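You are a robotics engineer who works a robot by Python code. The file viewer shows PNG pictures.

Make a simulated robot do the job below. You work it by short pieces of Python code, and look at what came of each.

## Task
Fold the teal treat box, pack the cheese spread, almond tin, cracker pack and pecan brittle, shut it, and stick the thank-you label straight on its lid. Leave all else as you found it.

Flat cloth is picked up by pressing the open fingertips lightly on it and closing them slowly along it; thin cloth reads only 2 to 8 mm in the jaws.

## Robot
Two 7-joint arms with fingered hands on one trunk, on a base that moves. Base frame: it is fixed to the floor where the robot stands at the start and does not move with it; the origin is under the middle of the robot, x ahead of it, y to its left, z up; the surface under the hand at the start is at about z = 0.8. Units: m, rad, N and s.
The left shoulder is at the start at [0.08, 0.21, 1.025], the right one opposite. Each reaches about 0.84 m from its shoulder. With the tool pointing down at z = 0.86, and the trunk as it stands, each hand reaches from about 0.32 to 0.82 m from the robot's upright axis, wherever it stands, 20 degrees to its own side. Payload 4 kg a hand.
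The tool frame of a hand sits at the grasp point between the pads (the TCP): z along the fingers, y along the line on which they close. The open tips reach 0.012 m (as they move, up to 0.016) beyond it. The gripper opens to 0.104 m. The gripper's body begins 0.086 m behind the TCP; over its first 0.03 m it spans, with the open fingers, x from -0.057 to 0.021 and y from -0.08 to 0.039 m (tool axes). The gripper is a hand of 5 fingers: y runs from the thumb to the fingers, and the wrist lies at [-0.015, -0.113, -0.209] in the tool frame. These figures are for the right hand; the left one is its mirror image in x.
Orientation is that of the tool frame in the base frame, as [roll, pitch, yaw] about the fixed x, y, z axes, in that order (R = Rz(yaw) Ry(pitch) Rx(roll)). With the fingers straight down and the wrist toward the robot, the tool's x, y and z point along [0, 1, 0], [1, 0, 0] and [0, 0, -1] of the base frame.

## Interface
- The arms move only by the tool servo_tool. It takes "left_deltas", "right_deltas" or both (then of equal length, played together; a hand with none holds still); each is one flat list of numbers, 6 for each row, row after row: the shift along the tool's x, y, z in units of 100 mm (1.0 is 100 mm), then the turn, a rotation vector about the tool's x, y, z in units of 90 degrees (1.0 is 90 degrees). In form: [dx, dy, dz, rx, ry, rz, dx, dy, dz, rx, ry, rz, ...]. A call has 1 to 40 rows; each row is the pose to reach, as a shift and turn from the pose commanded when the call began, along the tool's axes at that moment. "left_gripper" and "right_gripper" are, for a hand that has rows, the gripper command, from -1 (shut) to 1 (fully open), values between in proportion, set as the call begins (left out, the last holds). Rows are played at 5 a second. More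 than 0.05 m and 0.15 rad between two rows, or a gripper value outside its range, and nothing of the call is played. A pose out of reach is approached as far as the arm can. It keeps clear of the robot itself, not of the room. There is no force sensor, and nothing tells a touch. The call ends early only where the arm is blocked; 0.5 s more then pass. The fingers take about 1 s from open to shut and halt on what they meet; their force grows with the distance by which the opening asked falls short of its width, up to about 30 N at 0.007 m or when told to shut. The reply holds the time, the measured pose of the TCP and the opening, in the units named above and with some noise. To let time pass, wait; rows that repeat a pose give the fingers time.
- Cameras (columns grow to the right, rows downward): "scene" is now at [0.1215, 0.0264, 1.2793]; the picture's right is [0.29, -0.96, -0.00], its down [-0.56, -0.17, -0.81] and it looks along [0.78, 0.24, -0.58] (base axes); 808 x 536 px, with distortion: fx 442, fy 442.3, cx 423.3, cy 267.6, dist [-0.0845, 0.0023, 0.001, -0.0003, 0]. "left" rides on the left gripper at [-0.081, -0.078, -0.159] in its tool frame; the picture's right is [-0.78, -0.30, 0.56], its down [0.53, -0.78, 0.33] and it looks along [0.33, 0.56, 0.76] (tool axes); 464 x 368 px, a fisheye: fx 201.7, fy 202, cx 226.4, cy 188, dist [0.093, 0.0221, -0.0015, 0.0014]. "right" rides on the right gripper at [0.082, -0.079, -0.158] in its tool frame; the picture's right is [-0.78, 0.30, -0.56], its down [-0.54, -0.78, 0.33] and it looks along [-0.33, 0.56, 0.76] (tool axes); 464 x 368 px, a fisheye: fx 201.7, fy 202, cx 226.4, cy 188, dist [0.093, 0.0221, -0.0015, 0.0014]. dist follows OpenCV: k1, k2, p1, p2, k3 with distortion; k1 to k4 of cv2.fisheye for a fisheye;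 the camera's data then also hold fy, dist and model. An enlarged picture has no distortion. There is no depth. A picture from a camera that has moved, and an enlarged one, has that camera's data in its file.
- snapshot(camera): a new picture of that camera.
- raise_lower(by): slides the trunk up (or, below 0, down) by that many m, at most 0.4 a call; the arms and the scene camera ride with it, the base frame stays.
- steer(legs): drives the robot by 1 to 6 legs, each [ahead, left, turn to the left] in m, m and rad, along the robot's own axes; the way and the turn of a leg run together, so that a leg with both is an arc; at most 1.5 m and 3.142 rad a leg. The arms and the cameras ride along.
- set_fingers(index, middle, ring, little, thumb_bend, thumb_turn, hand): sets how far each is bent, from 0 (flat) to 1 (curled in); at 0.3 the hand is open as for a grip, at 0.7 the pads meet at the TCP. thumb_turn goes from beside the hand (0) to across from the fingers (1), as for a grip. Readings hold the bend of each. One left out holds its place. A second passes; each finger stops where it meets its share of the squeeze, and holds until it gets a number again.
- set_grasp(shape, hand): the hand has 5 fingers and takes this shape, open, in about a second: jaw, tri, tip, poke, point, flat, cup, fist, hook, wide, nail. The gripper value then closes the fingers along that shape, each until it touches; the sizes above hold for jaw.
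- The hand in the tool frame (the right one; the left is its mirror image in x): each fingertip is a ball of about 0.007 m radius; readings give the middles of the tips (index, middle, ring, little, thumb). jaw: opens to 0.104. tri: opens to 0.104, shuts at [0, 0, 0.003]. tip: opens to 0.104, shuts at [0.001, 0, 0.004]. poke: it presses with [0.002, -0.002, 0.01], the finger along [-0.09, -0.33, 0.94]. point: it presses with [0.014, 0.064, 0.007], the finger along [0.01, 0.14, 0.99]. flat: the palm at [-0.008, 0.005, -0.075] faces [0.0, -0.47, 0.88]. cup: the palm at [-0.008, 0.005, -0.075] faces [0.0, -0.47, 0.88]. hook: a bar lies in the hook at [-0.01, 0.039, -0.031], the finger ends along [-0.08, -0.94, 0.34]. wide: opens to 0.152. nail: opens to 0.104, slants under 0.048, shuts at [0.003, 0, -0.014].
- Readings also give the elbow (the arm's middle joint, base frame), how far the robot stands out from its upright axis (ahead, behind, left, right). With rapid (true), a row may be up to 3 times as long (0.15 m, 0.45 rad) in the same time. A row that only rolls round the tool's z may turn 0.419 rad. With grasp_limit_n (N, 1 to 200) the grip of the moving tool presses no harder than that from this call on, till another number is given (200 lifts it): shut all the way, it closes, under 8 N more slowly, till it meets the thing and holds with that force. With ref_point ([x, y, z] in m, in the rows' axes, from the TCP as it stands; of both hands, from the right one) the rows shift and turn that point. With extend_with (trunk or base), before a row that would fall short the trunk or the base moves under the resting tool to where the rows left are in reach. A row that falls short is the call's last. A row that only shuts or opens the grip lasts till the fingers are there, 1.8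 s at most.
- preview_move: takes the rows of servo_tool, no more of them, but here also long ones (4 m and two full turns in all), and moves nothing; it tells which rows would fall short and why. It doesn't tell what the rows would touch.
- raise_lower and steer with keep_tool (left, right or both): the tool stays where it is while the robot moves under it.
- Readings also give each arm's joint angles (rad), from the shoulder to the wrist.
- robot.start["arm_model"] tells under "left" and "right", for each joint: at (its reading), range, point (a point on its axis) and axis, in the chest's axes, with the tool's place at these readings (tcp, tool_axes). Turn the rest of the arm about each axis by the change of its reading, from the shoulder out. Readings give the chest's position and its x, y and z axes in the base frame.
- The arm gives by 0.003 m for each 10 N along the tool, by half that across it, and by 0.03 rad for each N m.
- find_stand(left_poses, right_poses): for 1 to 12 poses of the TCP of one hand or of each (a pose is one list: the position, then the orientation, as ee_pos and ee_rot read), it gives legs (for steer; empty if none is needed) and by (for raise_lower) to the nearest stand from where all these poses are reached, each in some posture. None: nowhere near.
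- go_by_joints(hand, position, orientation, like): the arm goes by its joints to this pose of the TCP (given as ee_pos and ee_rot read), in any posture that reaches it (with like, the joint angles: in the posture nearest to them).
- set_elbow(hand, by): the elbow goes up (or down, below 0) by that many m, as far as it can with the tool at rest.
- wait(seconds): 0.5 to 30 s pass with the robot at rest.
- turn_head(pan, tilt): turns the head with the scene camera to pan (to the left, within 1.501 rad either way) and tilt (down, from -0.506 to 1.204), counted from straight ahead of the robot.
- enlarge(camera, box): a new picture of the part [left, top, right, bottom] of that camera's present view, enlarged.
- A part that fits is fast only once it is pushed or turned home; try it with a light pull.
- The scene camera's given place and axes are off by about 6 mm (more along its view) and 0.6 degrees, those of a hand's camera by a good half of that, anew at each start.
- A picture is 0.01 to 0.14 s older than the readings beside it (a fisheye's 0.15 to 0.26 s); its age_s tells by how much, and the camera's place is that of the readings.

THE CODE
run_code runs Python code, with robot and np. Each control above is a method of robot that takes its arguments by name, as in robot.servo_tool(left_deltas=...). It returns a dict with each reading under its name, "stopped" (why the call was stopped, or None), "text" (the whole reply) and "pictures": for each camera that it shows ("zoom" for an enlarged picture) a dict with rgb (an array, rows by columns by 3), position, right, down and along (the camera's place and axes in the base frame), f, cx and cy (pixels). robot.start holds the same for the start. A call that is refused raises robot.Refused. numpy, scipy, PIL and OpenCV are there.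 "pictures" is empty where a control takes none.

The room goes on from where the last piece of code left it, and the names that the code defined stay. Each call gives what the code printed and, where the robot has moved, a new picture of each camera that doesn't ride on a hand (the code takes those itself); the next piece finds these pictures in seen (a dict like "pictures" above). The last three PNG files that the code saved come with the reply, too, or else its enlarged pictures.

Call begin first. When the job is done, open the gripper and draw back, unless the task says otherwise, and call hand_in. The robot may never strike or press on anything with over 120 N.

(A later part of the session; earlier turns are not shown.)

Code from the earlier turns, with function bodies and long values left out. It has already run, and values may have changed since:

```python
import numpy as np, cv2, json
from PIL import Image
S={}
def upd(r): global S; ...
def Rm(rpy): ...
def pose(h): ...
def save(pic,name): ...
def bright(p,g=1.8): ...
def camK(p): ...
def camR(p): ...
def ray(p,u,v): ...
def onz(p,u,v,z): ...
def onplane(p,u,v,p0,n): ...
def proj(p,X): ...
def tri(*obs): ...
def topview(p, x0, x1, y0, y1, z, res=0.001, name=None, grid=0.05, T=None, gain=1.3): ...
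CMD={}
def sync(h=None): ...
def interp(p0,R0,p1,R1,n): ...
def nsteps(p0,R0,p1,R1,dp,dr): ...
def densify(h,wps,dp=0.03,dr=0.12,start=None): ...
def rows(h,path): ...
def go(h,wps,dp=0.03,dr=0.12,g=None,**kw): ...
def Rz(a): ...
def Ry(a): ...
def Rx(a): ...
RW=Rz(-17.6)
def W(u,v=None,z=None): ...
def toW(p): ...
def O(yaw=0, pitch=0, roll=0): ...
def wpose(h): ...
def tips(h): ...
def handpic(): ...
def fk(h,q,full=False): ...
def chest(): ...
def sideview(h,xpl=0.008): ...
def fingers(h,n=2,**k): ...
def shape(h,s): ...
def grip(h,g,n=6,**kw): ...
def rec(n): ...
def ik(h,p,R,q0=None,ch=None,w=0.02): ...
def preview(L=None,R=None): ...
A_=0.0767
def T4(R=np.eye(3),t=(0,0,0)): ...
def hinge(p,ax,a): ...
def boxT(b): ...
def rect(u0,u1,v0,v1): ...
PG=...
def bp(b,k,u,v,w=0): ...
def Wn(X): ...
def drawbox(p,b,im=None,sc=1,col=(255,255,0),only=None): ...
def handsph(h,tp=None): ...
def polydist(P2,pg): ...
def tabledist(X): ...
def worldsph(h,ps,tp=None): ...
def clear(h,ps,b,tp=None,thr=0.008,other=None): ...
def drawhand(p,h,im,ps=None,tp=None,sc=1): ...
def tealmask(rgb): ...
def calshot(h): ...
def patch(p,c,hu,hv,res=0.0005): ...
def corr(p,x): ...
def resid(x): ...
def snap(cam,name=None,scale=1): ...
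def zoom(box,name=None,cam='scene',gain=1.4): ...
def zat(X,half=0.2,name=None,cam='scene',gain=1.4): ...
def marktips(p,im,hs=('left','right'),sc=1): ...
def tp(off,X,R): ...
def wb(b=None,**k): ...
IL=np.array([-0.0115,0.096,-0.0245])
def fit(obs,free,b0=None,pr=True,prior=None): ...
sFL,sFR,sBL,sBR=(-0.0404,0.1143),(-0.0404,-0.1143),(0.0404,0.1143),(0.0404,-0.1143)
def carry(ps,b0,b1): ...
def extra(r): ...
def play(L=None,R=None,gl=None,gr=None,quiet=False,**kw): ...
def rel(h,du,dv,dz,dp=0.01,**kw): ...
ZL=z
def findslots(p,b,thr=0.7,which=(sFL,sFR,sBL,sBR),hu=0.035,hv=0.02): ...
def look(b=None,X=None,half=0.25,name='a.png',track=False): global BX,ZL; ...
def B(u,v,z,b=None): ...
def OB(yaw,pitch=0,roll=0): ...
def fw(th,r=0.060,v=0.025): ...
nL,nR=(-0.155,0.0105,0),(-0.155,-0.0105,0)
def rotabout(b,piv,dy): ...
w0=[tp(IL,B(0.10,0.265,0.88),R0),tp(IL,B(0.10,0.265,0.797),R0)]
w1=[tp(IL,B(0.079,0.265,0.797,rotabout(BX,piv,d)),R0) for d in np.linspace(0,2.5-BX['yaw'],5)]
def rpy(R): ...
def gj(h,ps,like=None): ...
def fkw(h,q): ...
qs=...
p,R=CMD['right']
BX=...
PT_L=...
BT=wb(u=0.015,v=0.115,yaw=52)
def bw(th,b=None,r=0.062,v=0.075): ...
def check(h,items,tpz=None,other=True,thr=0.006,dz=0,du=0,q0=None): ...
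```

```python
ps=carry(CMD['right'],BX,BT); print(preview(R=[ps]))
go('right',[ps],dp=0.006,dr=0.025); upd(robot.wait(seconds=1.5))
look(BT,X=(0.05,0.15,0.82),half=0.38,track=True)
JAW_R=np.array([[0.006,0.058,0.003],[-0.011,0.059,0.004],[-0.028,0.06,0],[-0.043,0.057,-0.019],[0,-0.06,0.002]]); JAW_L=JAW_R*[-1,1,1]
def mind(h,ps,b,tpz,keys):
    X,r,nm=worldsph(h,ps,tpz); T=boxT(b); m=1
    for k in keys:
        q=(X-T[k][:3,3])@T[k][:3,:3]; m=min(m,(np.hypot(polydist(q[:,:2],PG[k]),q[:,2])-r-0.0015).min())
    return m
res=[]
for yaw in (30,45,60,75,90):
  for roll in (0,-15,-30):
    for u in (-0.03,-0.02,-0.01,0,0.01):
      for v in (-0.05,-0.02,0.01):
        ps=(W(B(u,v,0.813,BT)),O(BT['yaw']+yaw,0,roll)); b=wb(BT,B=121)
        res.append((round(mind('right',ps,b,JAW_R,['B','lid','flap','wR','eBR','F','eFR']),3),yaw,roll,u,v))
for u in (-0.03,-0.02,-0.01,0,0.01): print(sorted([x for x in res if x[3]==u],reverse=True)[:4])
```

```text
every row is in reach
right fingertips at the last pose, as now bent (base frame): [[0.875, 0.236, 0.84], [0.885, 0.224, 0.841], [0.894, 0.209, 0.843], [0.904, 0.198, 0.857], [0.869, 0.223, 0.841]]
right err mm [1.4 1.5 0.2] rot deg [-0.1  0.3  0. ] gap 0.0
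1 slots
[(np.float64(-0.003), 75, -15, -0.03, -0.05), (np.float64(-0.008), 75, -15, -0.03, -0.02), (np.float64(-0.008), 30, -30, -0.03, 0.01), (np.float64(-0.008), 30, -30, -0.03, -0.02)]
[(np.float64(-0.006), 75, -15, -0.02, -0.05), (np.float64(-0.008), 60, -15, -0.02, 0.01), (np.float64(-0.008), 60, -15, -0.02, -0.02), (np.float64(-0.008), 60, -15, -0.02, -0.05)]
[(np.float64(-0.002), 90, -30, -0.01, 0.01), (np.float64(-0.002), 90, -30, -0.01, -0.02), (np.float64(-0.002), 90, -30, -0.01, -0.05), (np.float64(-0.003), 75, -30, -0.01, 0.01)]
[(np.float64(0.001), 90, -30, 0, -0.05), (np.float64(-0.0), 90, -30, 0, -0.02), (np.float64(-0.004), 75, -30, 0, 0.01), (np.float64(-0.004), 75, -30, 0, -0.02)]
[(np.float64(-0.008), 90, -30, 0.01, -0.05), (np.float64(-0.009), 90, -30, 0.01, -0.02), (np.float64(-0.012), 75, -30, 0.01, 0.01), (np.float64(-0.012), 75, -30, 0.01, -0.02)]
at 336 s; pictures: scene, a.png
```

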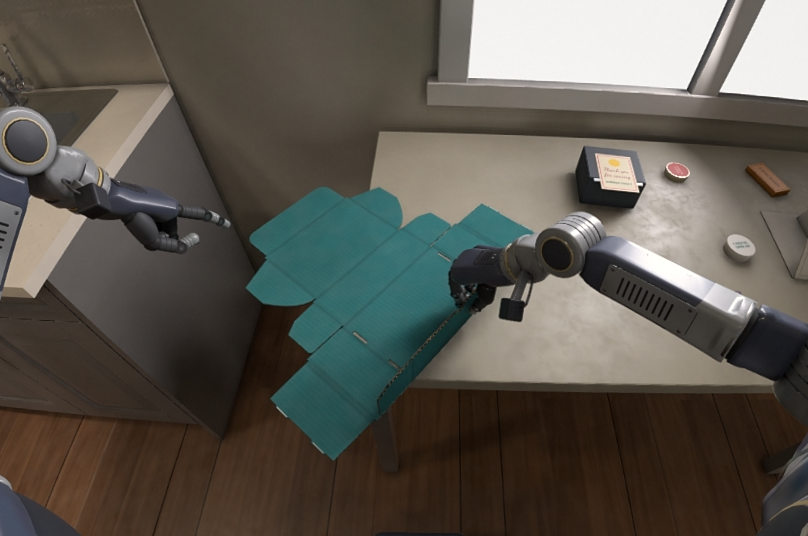

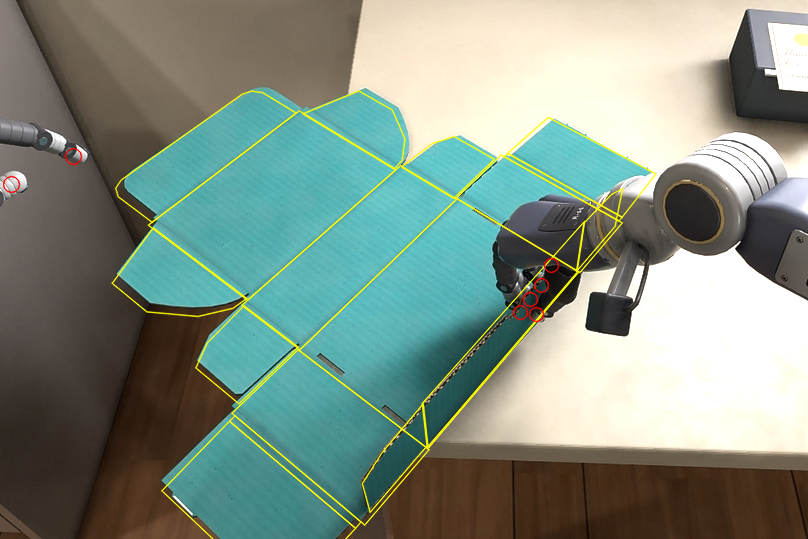

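```python
BX=fit([(ZL,'base',sBL,(330,364)),(ZL,'base',sBR,(482,214)),(ZL,'bR',(0.071,-0.283),(553,118)),(ZL,'bR',(-0.071,-0.283),(657,174))],['u','v','yaw'],BT)
SH_R=np.array([[0.006,0.007,0.004],[-0.011,0.007,0.004],[-0.027,0.008,0],[-0.042,0.01,-0.012],[0,-0.008,0.003]])
TA=[0.041,0.048,-0.05]
F15=np.array([[0.0083,0.0772,-0.0059],[-0.0092,0.0832,-0.0038],[-0.0298,0.0799,-0.0098],[-0.0483,0.068,-0.0265],TA])
F30=np.vstack([JAW_R[:4],TA])
F0=np.array([[0.0111,0.0959,-0.0247],[-0.0106,0.1063,-0.0189],[-0.0331,0.0967,-0.0234],[-0.0555,0.0766,-0.0364],TA])
for nm,tz in [('shut',SH_R),('F30',F30),('F15',F15),('F0',F0)]:
  res=[]
  for yaw in (0,20,40,60):
    for pitch in (-30,-20,-10,0,10,20,30):
      for roll in (0,):
        for u in (-0.02,-0.01,0,0.01,0.02,0.03):
          R=O(BX['yaw']+yaw,pitch,roll); ps=tp(tz[1],B(u,0.03,0.81),R); b=wb(B=121)
          res.append((round(float(mind('right',ps,b,tz,['B','lid','flap','wR','eBR','F','eFR'])),3),yaw,pitch,u))
  print(nm,sorted(res,reverse=True)[:6])
```

```text
{'u': 0.0182, 'v': 0.1154, 'yaw': 50.9781} res [-1. -0.  1.  1. -2. -2.  1.  0.]
shut [(0.003, 0, -20, 0.01), (0.001, 0, -10, -0.01), (0.0, 0, 0, -0.02), (-0.001, 20, -10, -0.01), (-0.001, 0, -10, 0), (-0.002, 0, -20, 0)]
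F30 [(0.006, 0, 10, 0), (0.006, 0, 0, 0.02), (0.003, 20, 0, 0.02), (-0.001, 20, 10, 0), (-0.001, 0, 10, -0.01), (-0.001, 0, 0, 0.01)]
F15 [(0.004, 0, 10, 0.03), (0.002, 0, 10, 0.02), (-0.002, 60, -10, 0.02), (-0.003, 20, 10, 0.02), (-0.004, 40, 0, 0.03), (-0.005, 60, 0, -0.02)]
F0 [(-0.004, 60, 0, 0.02), (-0.005, 40, 20, -0.02), (-0.006, 60, -10, 0.03), (-0.007, 20, 20, -0.01), (-0.007, 0, 20, 0), (-0.007, 0, 10, 0.01)]
at 336 s; pictures: none, as the robot has not moved
```

```python
grip('right',-0.2,n=6); rel('right',0,0,0.12,dp=0.02); upd(robot.wait(seconds=0.5)); sync()
go('right',[(W(-0.08,-0.03,1.12),O(50))]); go('left',[tp(IL,(-0.05,0.36,1.12),O(-60,-10))])
r=upd(robot.raise_lower(by=-0.14)); r=upd(robot.steer(legs=[[0.02,0,0]])); upd(robot.wait(seconds=0.5)); sync(); print(extra(r),toW(S['chest position']))
fingers('right',2,index=0.3,middle=0.3,ring=0.3,little=0.3,thumb_bend=1.0,thumb_turn=0.0)
fingers('left',2,thumb_bend=1.0,thumb_turn=1.0); print(S['right_fingertips'],S['left_fingertips'])
look(X=(0.05,0.15,0.82),half=0.38,track=True)
for pitch in (0,5,10):
  for u in (0.01,0.02):
    ps=tp(JAW_R[1],B(u,0.06,0.811),OB(5,pitch)); print(pitch,u,{k:v for k,v in clear('right',ps,wb(B=121),thr=0.015).items() if 'base' not in k and 'table' not in k},ik('right',*ps)[0].round(1))
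```

```text
right err mm [-1.6 -0.2  0.7] rot deg [-0.1  0.3  0.2] gap 0.0393
right err mm [ 0.4 -0.2 -1.1] rot deg [ 0.1 -0.6  0.3] gap 0.0393
left err mm [ 0.1 -0.9 -0.2] rot deg [ 0.2 -0.5 -0.2] gap 0.0471
[] [-0.4984  0.1158  1.0851]
[[0.0052, 0.0577, 0.0031], [-0.0113, 0.0572, 0.0036], [-0.0281, 0.0595, 0.0], [-0.044, 0.057, -0.0193], [0.0377, 0.0423, -0.0488]] [[-0.0107, 0.0957, -0.0255], [0.0103, -0.0075, -0.0573], [0.0235, -0.0103, -0.0632], [0.0353, -0.0084, -0.0666], [-0.0124, 0.0365, -0.0338]]
1 slots
0 0.01 {'t-F': -4, 'm-B': 14, 'm-lid': 14} [ 0.6  1.1 -1.5  1.8  1.  -1.1  0.2]
0 0.02 {'t-F': 4, 'm-B': 5, 'l-B': 12, 'r-B': 7, 'm-lid': 7, 'l-lid': 9, 'palm-lid': 13, 'r-lid': 8} [ 0.6  1.1 -1.5  1.8  1.  -1.1  0.2]
5 0.01 {'t-F': 3, 'm-B': 11, 'r-B': 13, 'm-lid': 12, 'l-lid': 13, 'palm-lid': 13, 'r-lid': 13} [ 0.5  1.2 -1.5  1.8  1.1 -1.2  0.3]
5 0.02 {'t-F': 13, 'm-B': 2, 'l-B': 8, 'i-B': 15, 'r-B': 4, 'palm-lid': 4, 'l-lid': 4, 'wrist-lid': 14, 'r-lid': 5, 'm-lid': 4, 'i-lid': 14, 'wrist-flap': 10} [ 0.5  1.2 -1.4  1.8  1.1 -1.2  0.3]
10 0.01 {'t-F': 11, 'm-B': 8, 'l-B': 13, 'r-B': 10, 'palm-lid': 5, 'l-lid': 9, 'wrist-lid': 6, 'r-lid': 10, 'm-lid': 9, 'wrist-flap': -3} [ 0.5  1.3 -1.4  1.7  1.2 -1.3  0.3]
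10 0.02 {'m-B': 0, 'l-B': 3, 'i-B': 11, 'r-B': 1, 'palm-lid': -4, 'l-lid': 0, 'wrist-lid': -3, 'r-lid': 1, 'm-lid': 0, 'i-lid': 7, 'wrist-flap': -13} [ 0.4  1.3 -1.4  1.7  1.2 -1.3  0.3]
at 353 s; pictures: scene, a.png
```

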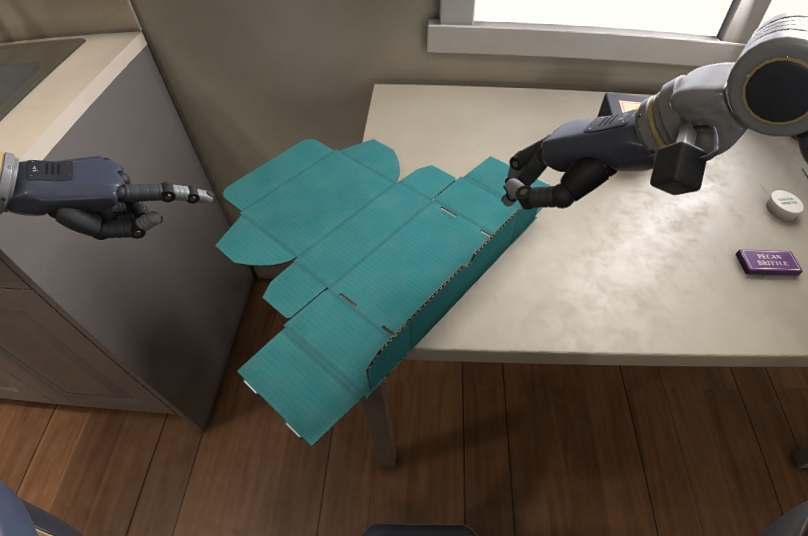

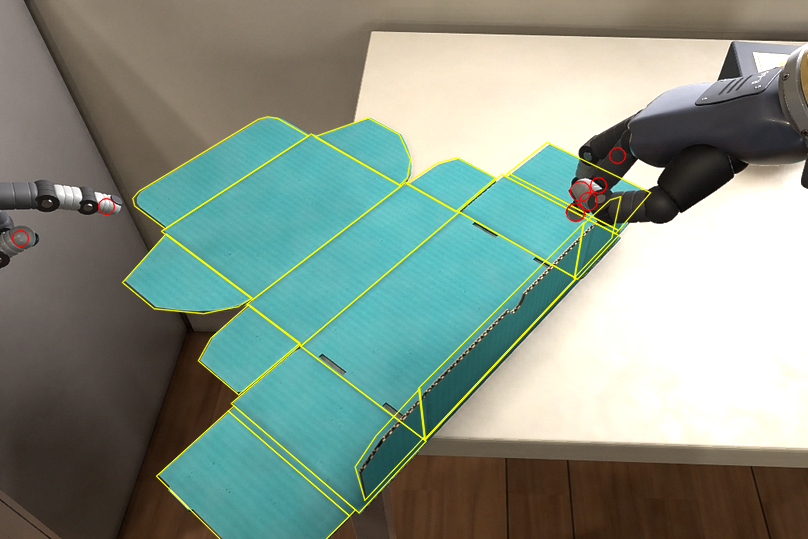

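```python
BX=fit([(ZL,'F',nL,(505,313)),(ZL,'F',nR,(523,292))],['F'],BX)
Rh=OB(5,5)
go('right',[tp(JAW_R[1],B(0.011,0.055,0.93),Rh),tp(JAW_R[1],B(0.011,0.055,0.822),Rh)]); upd(robot.wait(seconds=0.5)); print(tips('right')[1]); 
rel('right',0,0,-0.019,dp=0.004); print(tips('right'),S['right_bend'])
ps=bw(-14); X=toW(ps[0]+ps[1]@IL); print(X)
app=[tp(IL,(-0.04,0.44,0.90),O(-60,-25)),tp(IL,(-0.03,0.44,0.775),ps[1]),ps]
path=densify('left',app); check('left',[(i,p,BX) for i,p in list(enumerate(path))[::2]],thr=0.02)
print(preview(L=densify('left',app+[bw(t) for t in range(0,126,10)])))
```

```text
{'F': 89.3521} res [ 3. -6. -1.  0.]
right err mm [-0.7  1.3 -3.8] rot deg [ 0.3 -0.1 -0.6] gap 0.0487
[-0.0175  0.1566  0.8216]
right err mm [0.  1.4 6.1] rot deg [ 1.3 -0.9 -0.3] gap 0.0487
[[-0.0313  0.1681  0.8117]
 [-0.0176  0.1591  0.8121]
 [-0.0027  0.151   0.8147]
 [ 0.0097  0.1409  0.8341]
 [-0.0651  0.1763  0.8644]] [0.3, 0.31, 0.3, 0.3, 1.0, 0.21]
[0.0444 0.2669 0.7758]
0 ik 0.000 [ 1.3  1.  -0.7  1.6  1.6 -1.8 -0.9] elb [-0.36  0.56  0.91] {}
2 ik 0.000 [ 1.3  0.9 -0.7  1.4  1.6 -1.8 -1.1] elb [-0.37  0.54  0.88] {}
4 ik 0.000 [ 1.3  0.8 -0.7  1.3  1.6 -1.8 -1.3] elb [-0.38  0.53  0.87] {}
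6 ik 0.000 [ 1.2  0.7 -0.6  1.   1.6 -1.8 -1.6] elb [-0.37  0.51  0.85] {}
8 ik 0.000 [ 1.1  0.8 -0.5  0.7  1.6 -1.9 -1.8] elb [-0.34  0.5   0.86] {}
10 ik 0.013 [ 0.9  0.9 -0.4  0.1  1.6 -1.9 -2.2] elb [-0.28  0.51  0.89] {}
12 ik 0.000 [ 0.8  0.8 -0.3  0.2  1.6 -1.9 -2.1] elb [-0.28  0.48  0.87] {}
14 ik 0.000 [ 0.7  0.7 -0.3  0.4  1.6 -1.8 -2. ] elb [-0.29  0.45  0.85] {'i-wL': 17}
16 ik 0.000 [ 0.7  0.7 -0.3  0.5  1.7 -1.7 -2. ] elb [-0.29  0.43  0.84] {'i-B': 16, 'i-lid': 16, 'i-eBL': 17, 'i-wL': 15}
left hand would fall short: row 11 (row 11: joint 4 at its end (1 is at the shoulder); short by 0.006 m and 0.017 rad; another posture of the arm reaches the last pose; with extend_with the robot looks for a place from which the rows are in reach)
left fingertips at the last pose, as now bent (base frame): [[0.93, 0.386, 0.861], [0.987, 0.475, 0.893], [1.001, 0.472, 0.899], [1.012, 0.467, 0.903], [0.951, 0.443, 0.87]]
at 357 s; pictures: scene
```

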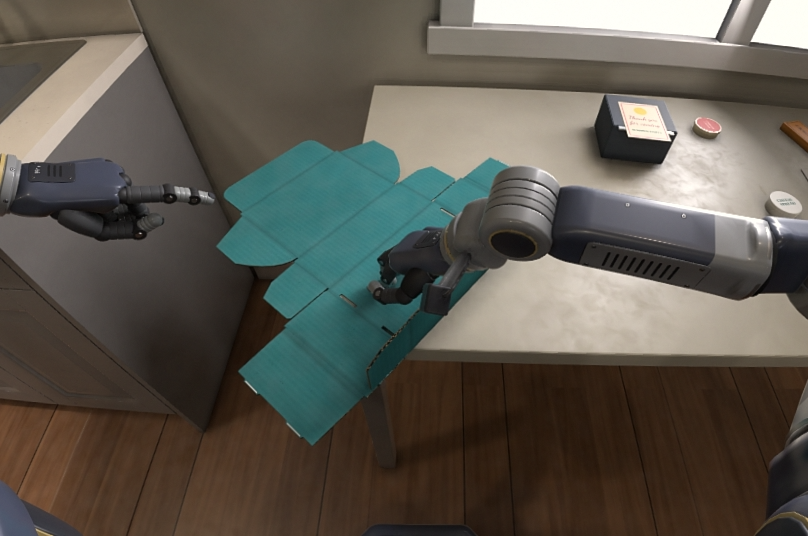

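```python
app=[tp(IL,(-0.04,0.43,0.90),O(-55,-25)),tp(IL,(-0.04,0.41,0.778),O(-52,-46)),tp(IL,(0.02,0.31,0.775),O(-62,-50)),ps]
path=densify('left',app); check('left',[(i,p,BX) for i,p in list(enumerate(path))[::2]],thr=0.02)
t=preview(L=densify('left',app+[bw(t) for t in range(0,126,10)])); print(t)
if t.startswith('every'):
    go('left',app); print(tips('left')[0])
    look(X=(0.05,0.2,0.84),half=0.38,name='a.png')
    go('left',[bw(t) for t in range(-8,73,4)],dp=0.01); print(tips('left')[0],S['left_fingertips'][0])
    look(wb(B=70),X=(0.05,0.2,0.9),half=0.38,name='b.png'); snap('left','c.png',2)
```

```text
0 ik 0.000 [ 1.3  0.9 -0.8  1.6  1.6 -1.8 -0.9] elb [-0.37  0.55  0.9 ] {}
2 ik 0.000 [ 1.3  0.8 -0.7  1.5  1.6 -1.8 -1.1] elb [-0.39  0.52  0.86] {}
4 ik 0.000 [ 1.4  0.6 -0.7  1.4  1.6 -1.7 -1.3] elb [-0.4   0.49  0.84] {}
6 ik 0.000 [ 1.3  0.5 -0.6  1.2  1.6 -1.7 -1.5] elb [-0.4   0.46  0.82] {}
8 ik 0.000 [ 1.3  0.4 -0.6  1.1  1.6 -1.7 -1.7] elb [-0.4   0.44  0.81] {}
10 ik 0.000 [ 1.2  0.4 -0.5  0.9  1.6 -1.7 -1.8] elb [-0.39  0.43  0.81] {}
12 ik 0.000 [ 1.   0.5 -0.5  0.9  1.7 -1.6 -1.9] elb [-0.37  0.43  0.81] {}
14 ik 0.000 [ 0.8  0.5 -0.5  0.7  1.7 -1.6 -1.9] elb [-0.34  0.43  0.82] {'i-B': 18, 'i-eBL': 18, 'i-wL': 17}
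16 ik 0.000 [ 0.6  0.6 -0.4  0.5  1.8 -1.6 -2. ] elb [-0.29  0.43  0.84] {'i-B': 15, 'i-lid': 15, 'i-eBL': 16, 'i-wL': 15, 'i-table': 17}
every row is in reach
left fingertips at the last pose, as now bent (base frame): [[0.93, 0.386, 0.861], [0.987, 0.475, 0.893], [1.001, 0.472, 0.899], [1.012, 0.467, 0.903], [0.951, 0.443, 0.87]]
left err mm [-0.2 -0.5 -1.8] rot deg [-0.1  0.1  0.1] gap 0.0455
[0.0449 0.2677 0.7745]
left err mm [0.6 1.4 0.7] rot deg [ 0.5 -0.1  0. ] gap 0.0449
[0.0276 0.2466 0.8553] [-0.0113, 0.0949, -0.023]
at 366 s; pictures: scene, a.png, b.png, c.png
```

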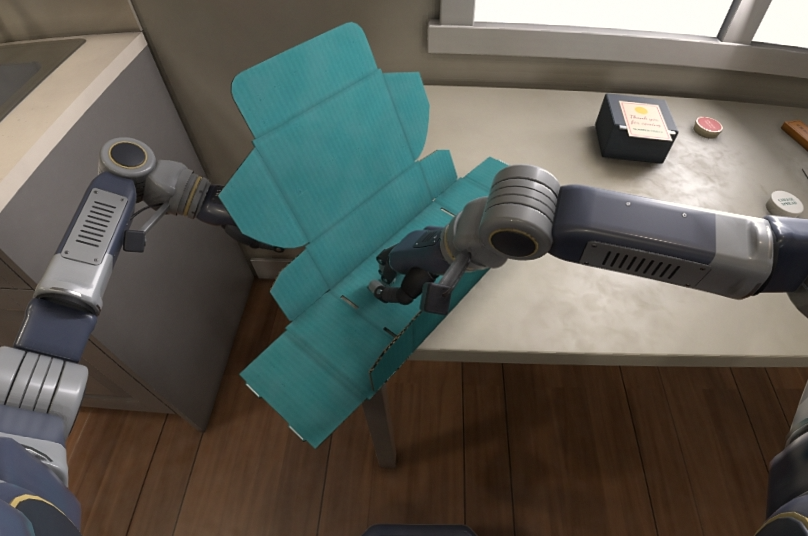

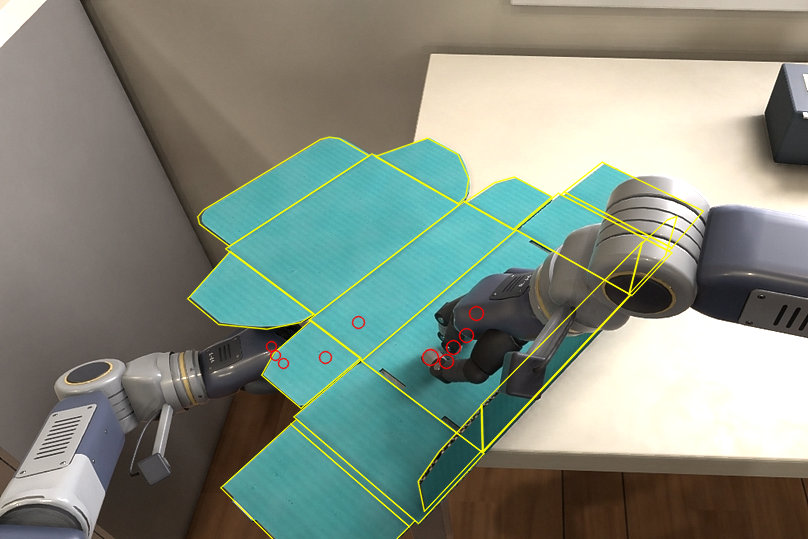

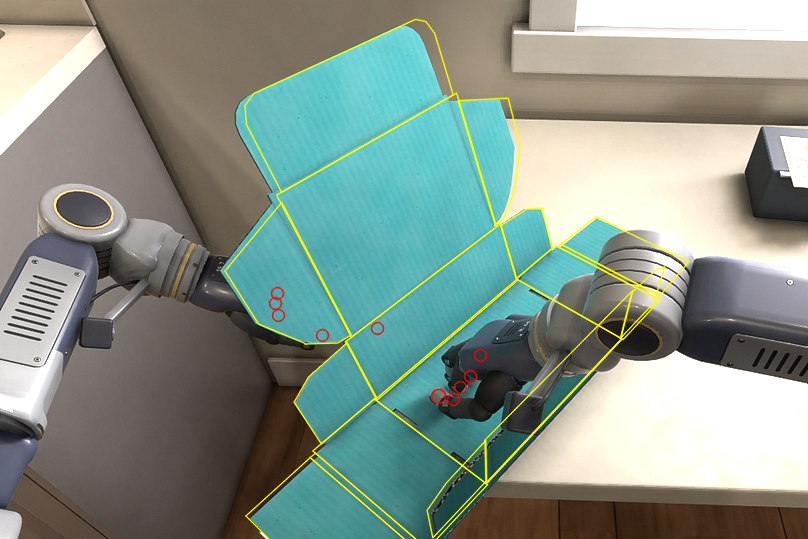

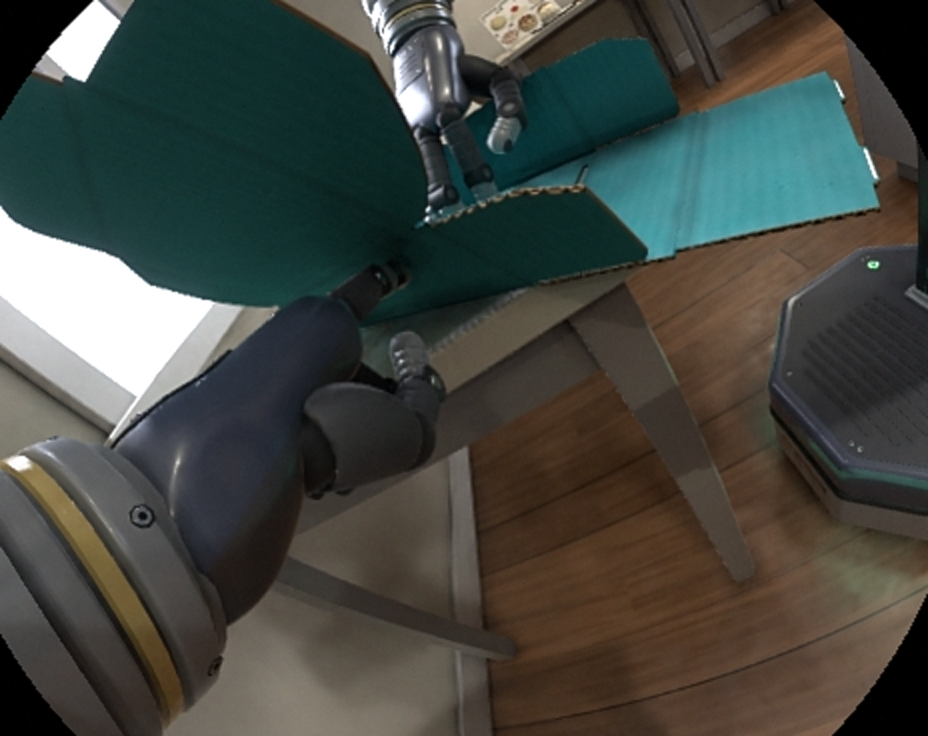

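```python
go('left',[bw(t) for t in range(76,117,4)],dp=0.01); print(tips('left')[0],S['left_fingertips'][0])
look(wb(B=114),X=(0.0,0.15,0.9),half=0.38,name='a.png')
go('left',[bw(t) for t in range(112,59,-4)],dp=0.01); upd(robot.wait(seconds=1.5))
look(wb(B=86),X=(0.0,0.15,0.92),half=0.38,name='b.png'); pl=snap('left'); Image.fromarray(drawbox(pl,wb(B=86),sc=2)).save('c.png')
```

```text
left err mm [0.1 0.3 0.1] rot deg [-0.1 -0.2  0.2] gap 0.042
[0.0092 0.2135 0.8551] [-0.0003, 0.0907, -0.0175]
left err mm [-1.5 -0.2 -0.9] rot deg [-0.1  0.1 -0.1] gap 0.0456
at 374 s; pictures: scene, a.png, b.png, c.png
```

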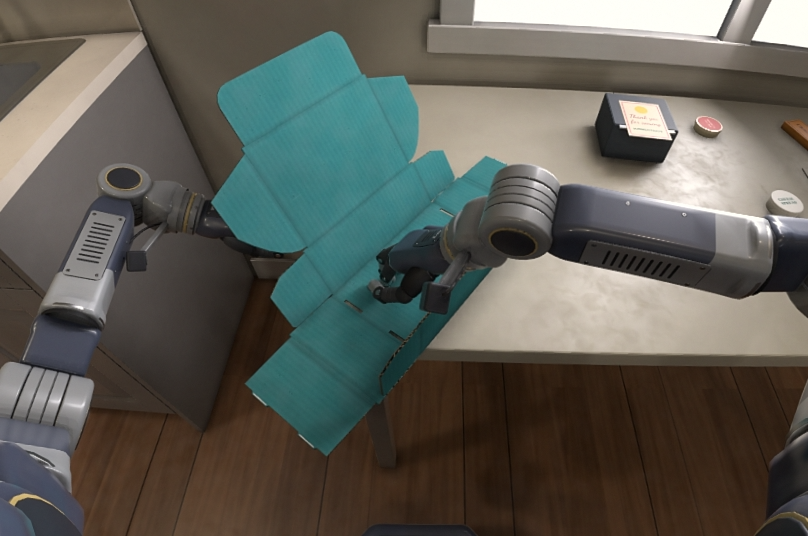

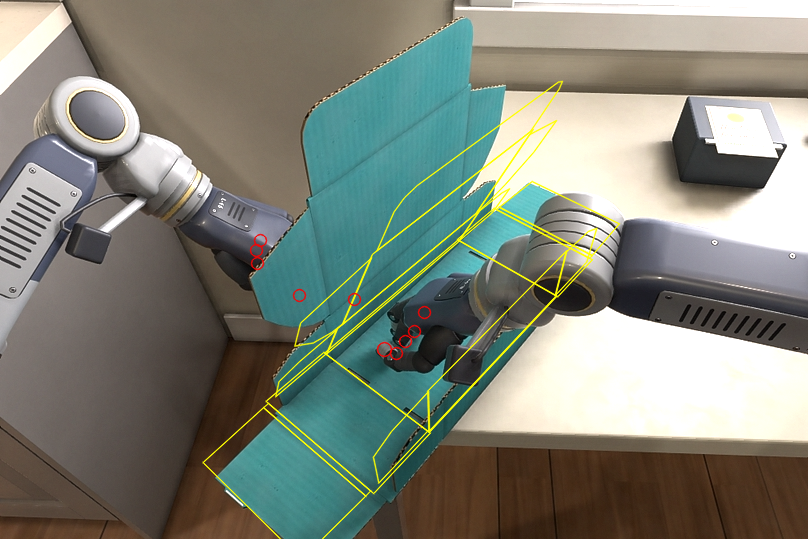

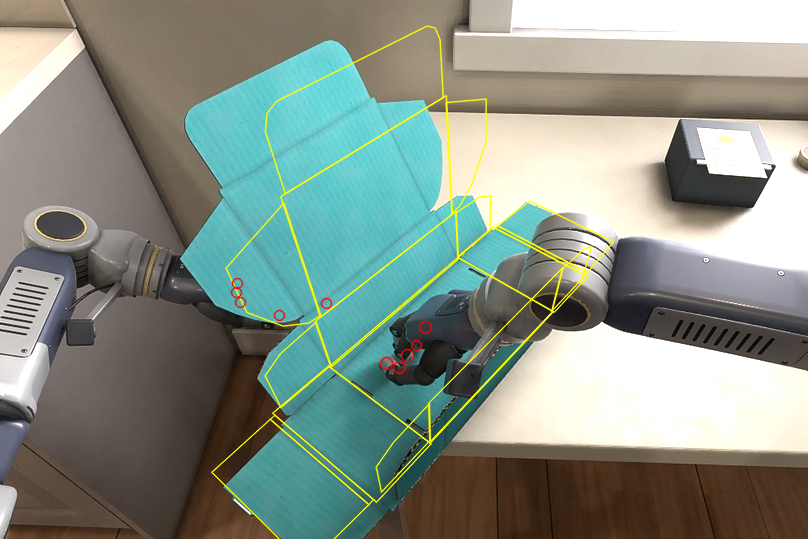

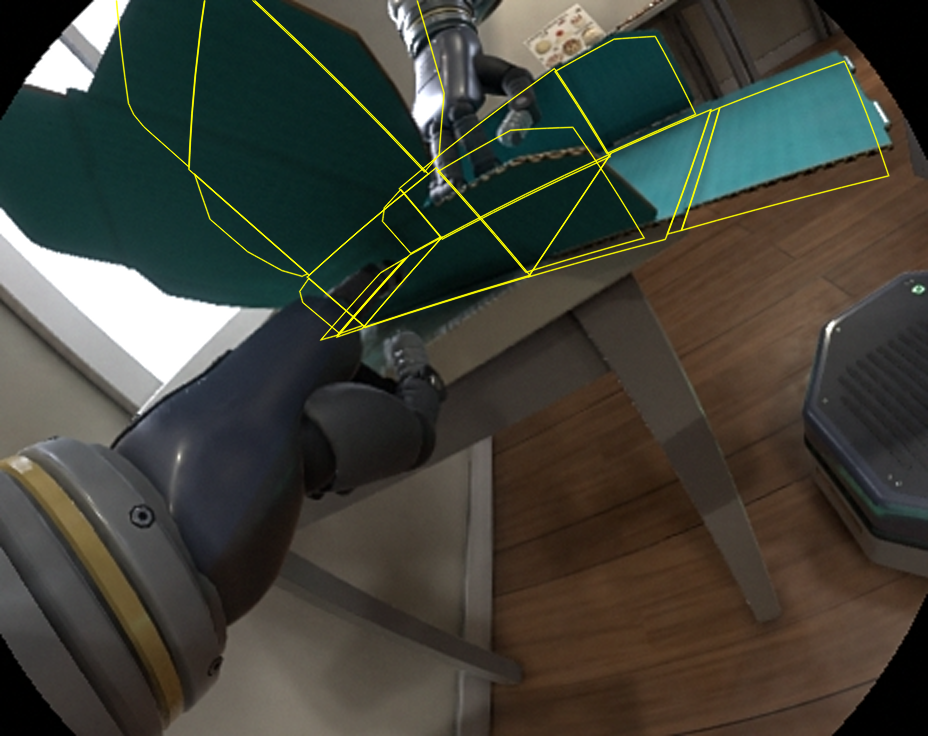

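```python
go('left',[bw(t) for t in (52,44,36)],dp=0.01); upd(robot.wait(seconds=1.5))
look(wb(B=62),X=(0.0,0.15,0.9),half=0.33,name='a.png'); Image.fromarray(bright(ZL,1.4)).save('b.png'); print(tips('right'))
```

```text
left err mm [0.1 0.6 2.3] rot deg [ 0.1  0.1 -0.1] gap 0.0456
[[-0.0288  0.1682  0.8082]
 [-0.0138  0.1602  0.8096]
 [-0.0004  0.15    0.8114]
 [ 0.0117  0.1393  0.8306]
 [-0.0625  0.1755  0.8613]]
at 378 s; pictures: scene, a.png, b.png
```

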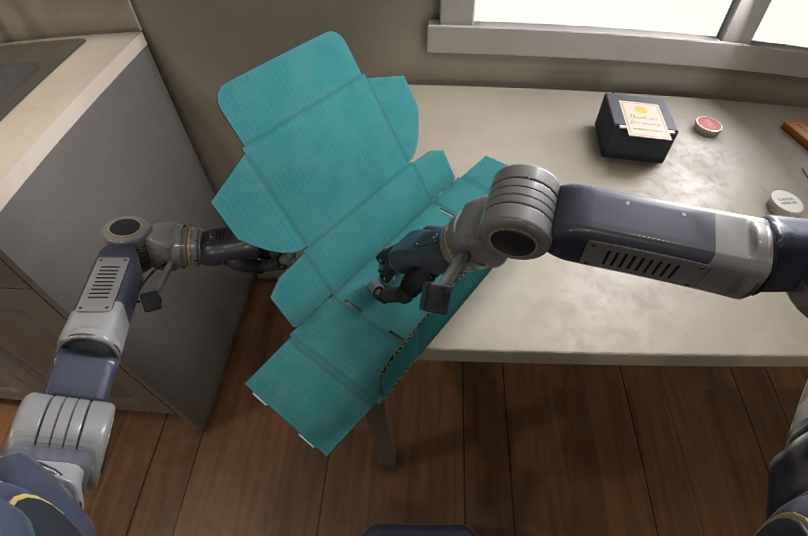

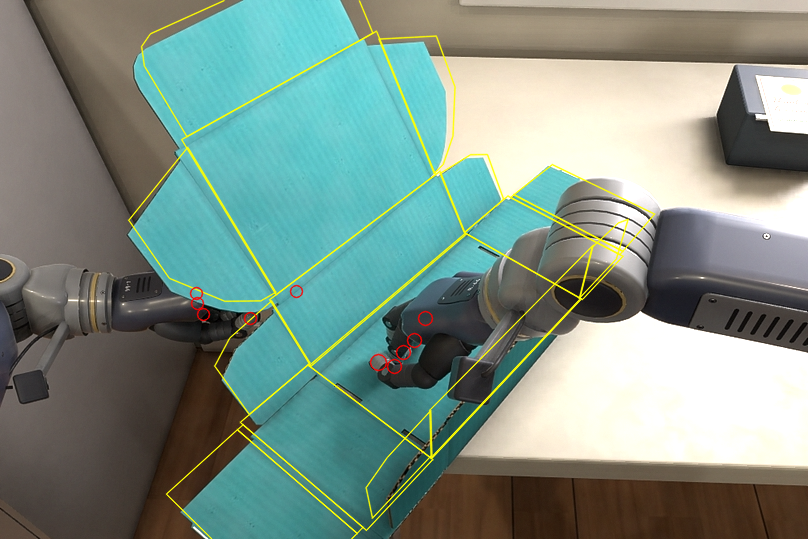

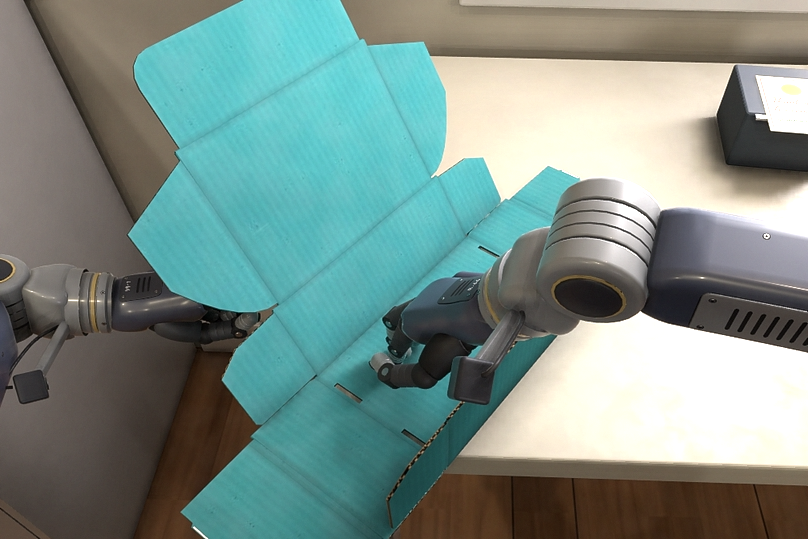

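```python
BX=fit([(ZL,'base',sBL,(348,394)),(ZL,'base',sBR,(489,252)),(ZL,'base',sFL,(413,438)),(ZL,'lid',(0.304,0.11),(175,152)),(ZL,'wL',(0.273,0.179),(128,235)),(ZL,'wR',(0.273,-0.179),(424,42)),(ZL,'eBR',(0.137,-0.19),(484,159)),(ZL,'eBL',(0.137,0.19),(222,378)),(ZL,'bL',(0.071,0.283),(181,513))],['u','v','yaw','B','lid'],wb(B=64))
def toB(X,b=None):
    b=b or BX; X=np.atleast_2d(X); return (X-np.array([b['u'],b['v'],0]))@Rz(b['yaw'])
print(toB(tips('right')))
for by in (-150,-160,-170):
    def bw(th,b=None,r=0.062,v=0.055,by=by):
        b=b or BX
        return tp(IL,bp(wb(b,B=th),'B',A_+r,v,-0.011),O(b['yaw']+by,np.interp(th,[0,30,70,120],[-50,-42,-22,0])))
    check('left',[(th,bw(th),wb(B=max(th,0))) for th in (55,90,125)])
```

```text
{'u': 0.0123, 'v': 0.1087, 'yaw': 53.4822, 'B': 60.3669, 'lid': -3.1369} res [-0. -2.  1.  0.  3.  1.  1.  1. -1.  0. -0. -1. -0. -3. -0.  2. -2. -1.]
[[0.0233 0.0684 0.8082]
 [0.0259 0.0516 0.8096]
 [0.0257 0.0348 0.8114]
 [0.0243 0.0187 0.8306]
 [0.0092 0.0999 0.8613]]
55 ik 0.000 [ 0.5  1.1 -0.6  0.4  1.7 -1.8 -1.8] elb [-0.2   0.45  0.93] {'i-B': 3}
90 ik 0.000 [ 0.6  1.  -0.7  0.9  1.5 -1.8 -1.5] elb [-0.22  0.47  0.92] {'i-B': 3}
125 ik 0.000 [ 0.6  1.1 -0.9  1.2  1.5 -1.7 -1.2] elb [-0.21  0.48  0.93] {'i-B': 3, 'i-other.m': 3}
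55 ik 0.020 [ 0.3  1.2 -0.6  0.1  1.6 -1.9 -2.1] elb [-0.16  0.42  0.97] {'i-B': 3}
90 ik 0.000 [ 0.4  1.2 -0.7  0.6  1.5 -1.9 -1.7] elb [-0.18  0.45  0.95] {'i-B': 3}
125 ik 0.000 [ 0.5  1.1 -0.8  1.   1.4 -1.8 -1.4] elb [-0.19  0.46  0.95] {'i-B': 3, 'i-other.m': 4}
55 ik 0.059 [ 0.3  1.3 -0.7  0.1  1.6 -2.  -2.1] elb [-0.15  0.41  0.98] {'i-B': 3}
90 ik 0.000 [ 0.2  1.3 -0.7  0.3  1.4 -1.9 -2. ] elb [-0.15  0.41  0.99] {'i-B': 3}
125 ik 0.000 [ 0.3  1.2 -0.8  0.8  1.4 -1.9 -1.6] elb [-0.17  0.43  0.96] {'i-B': 3, 'i-other.m': 4}
at 378 s; pictures: none, as the robot has not moved
```

```python
rel('right',0,0,0.02,dp=0.005); upd(robot.wait(seconds=0.5)); sync('right')
Rh=OB(3,6); go('right',[tp(JAW_R[1],B(0.009,0.05,0.822),Rh)],dp=0.01); upd(robot.wait(seconds=0.5)); print(toB(tips('right'))[1])
rel('right',0,0,-0.027,dp=0.004); print(toB(tips('right')),S['right_bend'])
def bw(th,b=None,r=0.067,v=0.055):
    b=b or BX
    return tp(IL,bp(wb(b,B=th),'B',A_+r,v,-0.011),O(b['yaw']+np.interp(th,[36,60,100],[-130,-148,-163]),np.interp(th,[0,30,70,120],[-50,-42,-25,-8])))
go('left',[bw(t) for t in range(44,117,4)],dp=0.01); print(toB(tips('left')[0]),S['left_fingertips'][0])
look(wb(B=114),X=(0.0,0.15,0.9),half=0.38,name='a.png')
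```

```text
right err mm [ 0.7  1.  -1.5] rot deg [ 0.2  0.  -0.4] gap 0.0484
right err mm [-0.7 -0.4  2.1] rot deg [ 0.  -0.1  0.1] gap 0.0485
[0.0107 0.0506 0.8259]
right err mm [1.1 0.3 9.8] rot deg [ 1.7 -1.4  0.2] gap 0.0481
[[ 0.0077  0.0666  0.8083]
 [ 0.0111  0.0496  0.8094]
 [ 0.012   0.0325  0.8111]
 [ 0.0109  0.0165  0.8304]
 [-0.0056  0.0977  0.8606]] [0.31, 0.3, 0.3, 0.31, 1.0, 0.21]
left err mm [ 1.1  0.3 -0.3] rot deg [0.1 0.5 0.6] gap 0.0492
[[0.0552 0.054  0.8734]] [-0.0134, 0.0998, -0.0309]
at 387 s; pictures: scene, a.png
```

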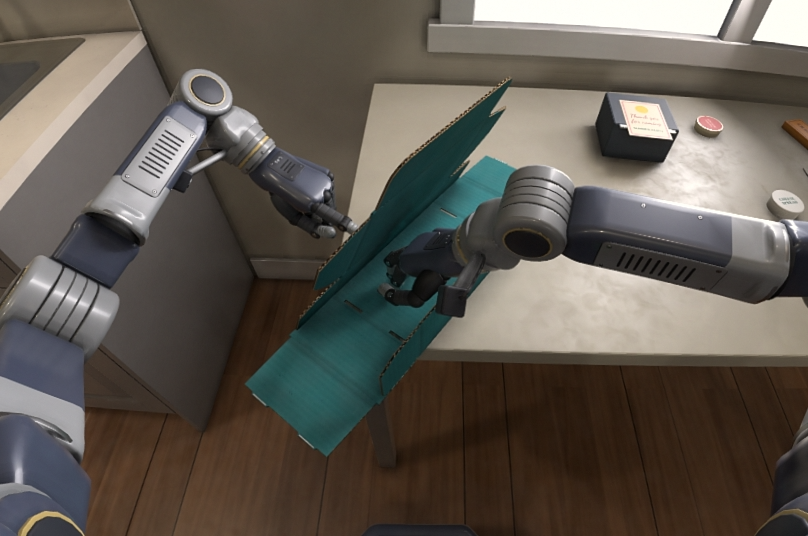

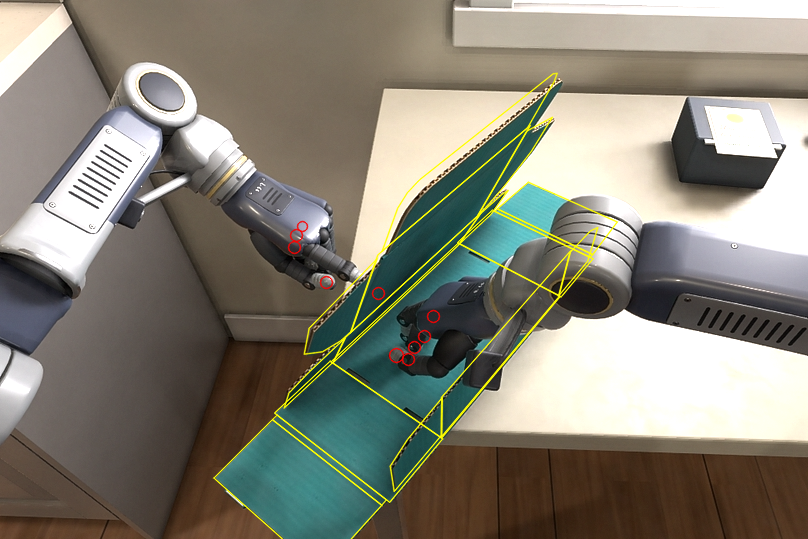

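```python
go('left',[bw(t) for t in range(112,55,-4)],dp=0.01); upd(robot.wait(seconds=1.5))
look(wb(B=85),X=(0.0,0.15,0.92),half=0.38,name='a.png')
```

```text
left err mm [0.  0.9 4.5] rot deg [-1.2  0.1  0.2] gap 0.0492
at 392 s; pictures: scene, a.png
```

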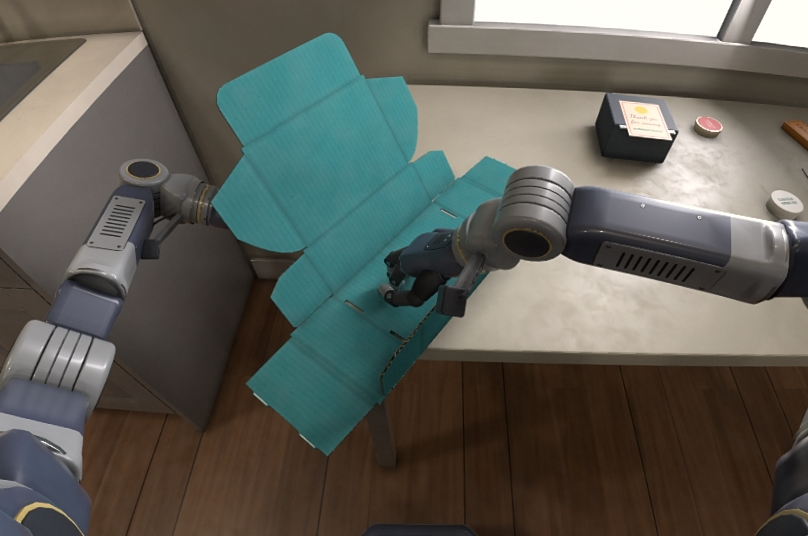

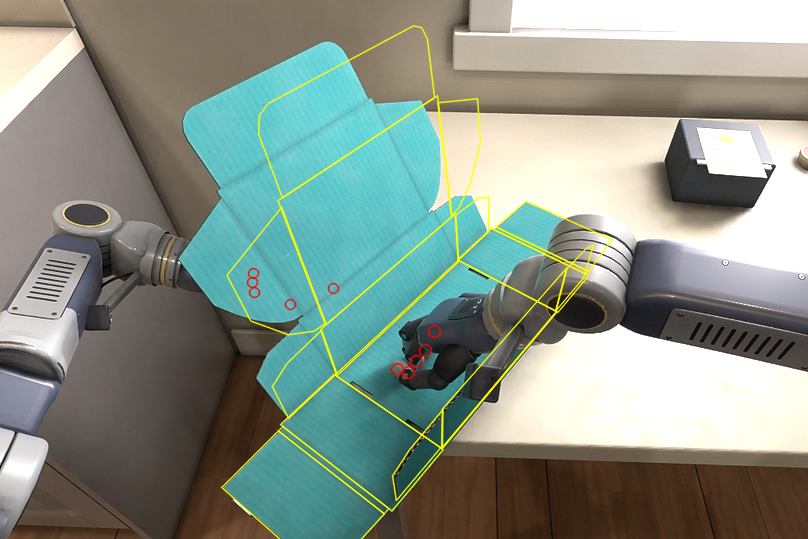

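```python
def strip(ims,name,cols=3,sc=0.55):
    ims=[cv2.resize(i,(int(808*sc),int(539*sc))) for i in ims]
    while len(ims)%cols: ims.append(ims[0]*0)
    Image.fromarray(np.vstack([np.hstack(ims[i:i+cols]) for i in range(0,len(ims),cols)])).save(name)
def shot(b,X=(0.0,0.15,0.92),half=0.36):
    global ZL
    ZL=zat(X,half); return marktips(ZL,drawbox(ZL,b))
ims=[]
go('left',[bw(t) for t in range(60,123,3)],dp=0.01); upd(robot.wait(seconds=3)); ims.append(shot(wb(B=120)))
for th in (105,95,85,75,65):
    go('left',[bw(th+6),bw(th+3),bw(th)],dp=0.003,quiet=True); upd(robot.wait(seconds=1)); ims.append(shot(wb(B=th)))
strip(ims,'a.png',sc=0.6)
```

```text
left err mm [ 0.3 -2.9  4.4] rot deg [-1.4  0.3 -0. ] gap 0.0453
at 413 s; pictures: scene, a.png
```

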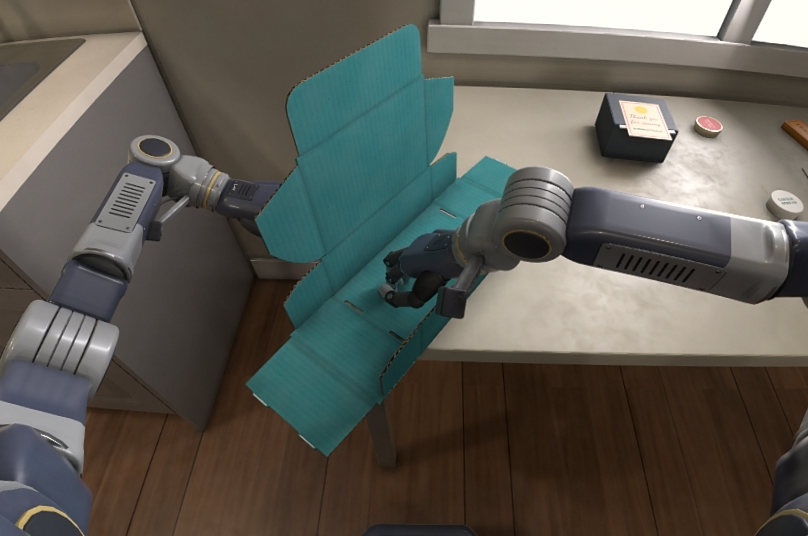

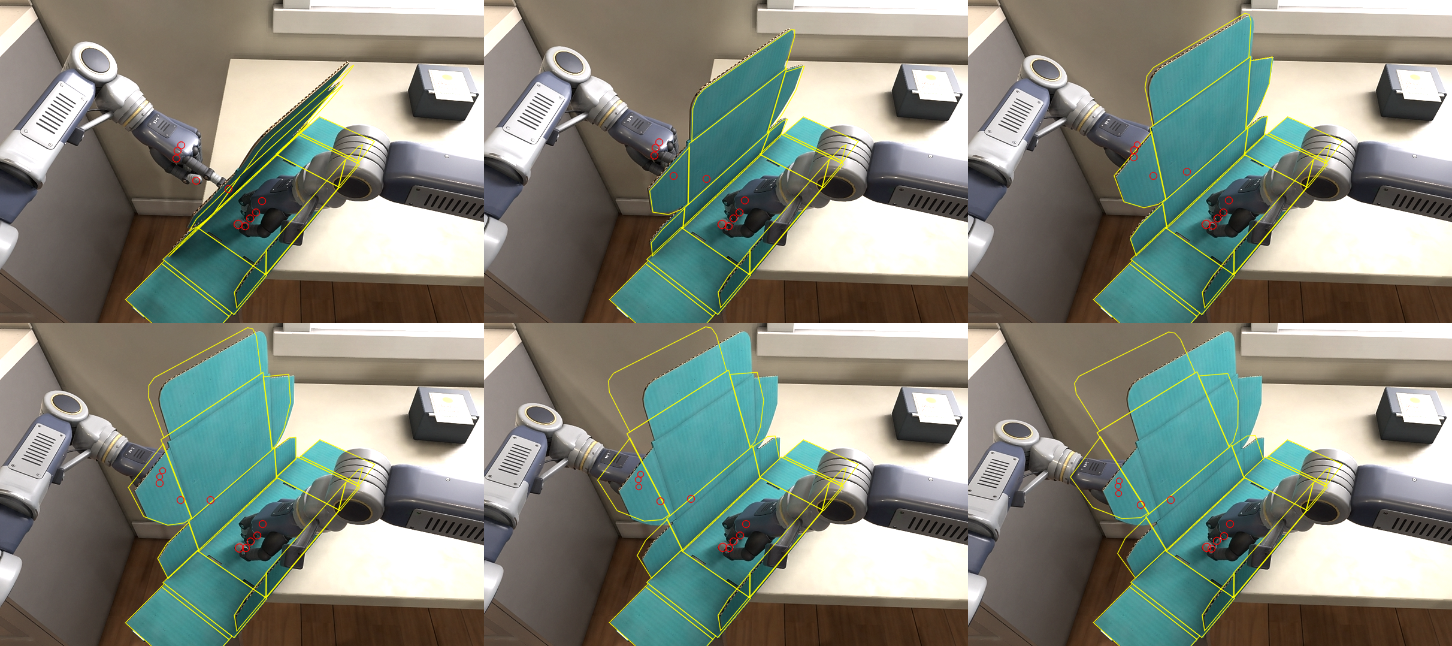

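```python
go('left',[bw(55),tp(IL,(-0.02,0.36,0.90),O(-70,-15))],dp=0.015)
BX.update(B=88,lid=0); look(X=(0.0,0.15,0.92),half=0.36,name='a.png')
res=[]
for yaw in (40,50,60,70):
    for u in (-0.02,-0.01,0,0.01):
      for v in (-0.05,-0.03,-0.01):
        ps=(W(B(u,v,0.813)),OB(yaw)); b=wb(eBL=115,eFL=115)
        res.append((round(float(mind('right',ps,b,JAW_R,['B','lid','flap','wR','eBR','F','eFR','eBL','eFL'])),3),yaw,u,v))
for yaw in (40,50,60,70):
    best=sorted([x for x in res if x[1]==yaw],reverse=True)[:3]; print(best); q,e,_=ik('right',W(B(best[0][2],best[0][3],0.813)),OB(yaw)); print(q.round(2),e)
```

```text
left err mm [-0.1  0.4 -1. ] rot deg [-0.1 -0.3 -0.1] gap 0.0472
[(0.008, 40, -0.01, -0.01), (0.008, 40, -0.01, -0.03), (0.008, 40, -0.01, -0.05)]
[ 0.42  1.16 -1.2   1.23  1.57 -1.36 -0.94] 1.950286324415397e-07
[(0.01, 50, -0.01, -0.01), (0.01, 50, -0.01, -0.03), (0.01, 50, -0.01, -0.05)]
[ 0.35  1.17 -1.16  1.13  1.62 -1.47 -1.14] 2.600663958832243e-07
[(0.014, 60, -0.01, -0.01), (0.014, 60, -0.01, -0.03), (0.014, 60, -0.01, -0.05)]
[ 0.28  1.2  -1.13  1.02  1.65 -1.57 -1.32] 3.566345510557232e-07
[(0.022, 70, -0.02, -0.01), (0.022, 70, -0.02, -0.03), (0.022, 70, -0.02, -0.05)]
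[ 0.25  1.22 -1.12  0.95  1.67 -1.68 -1.49] 4.3778088304635236e-07
at 417 s; pictures: scene, a.png
```

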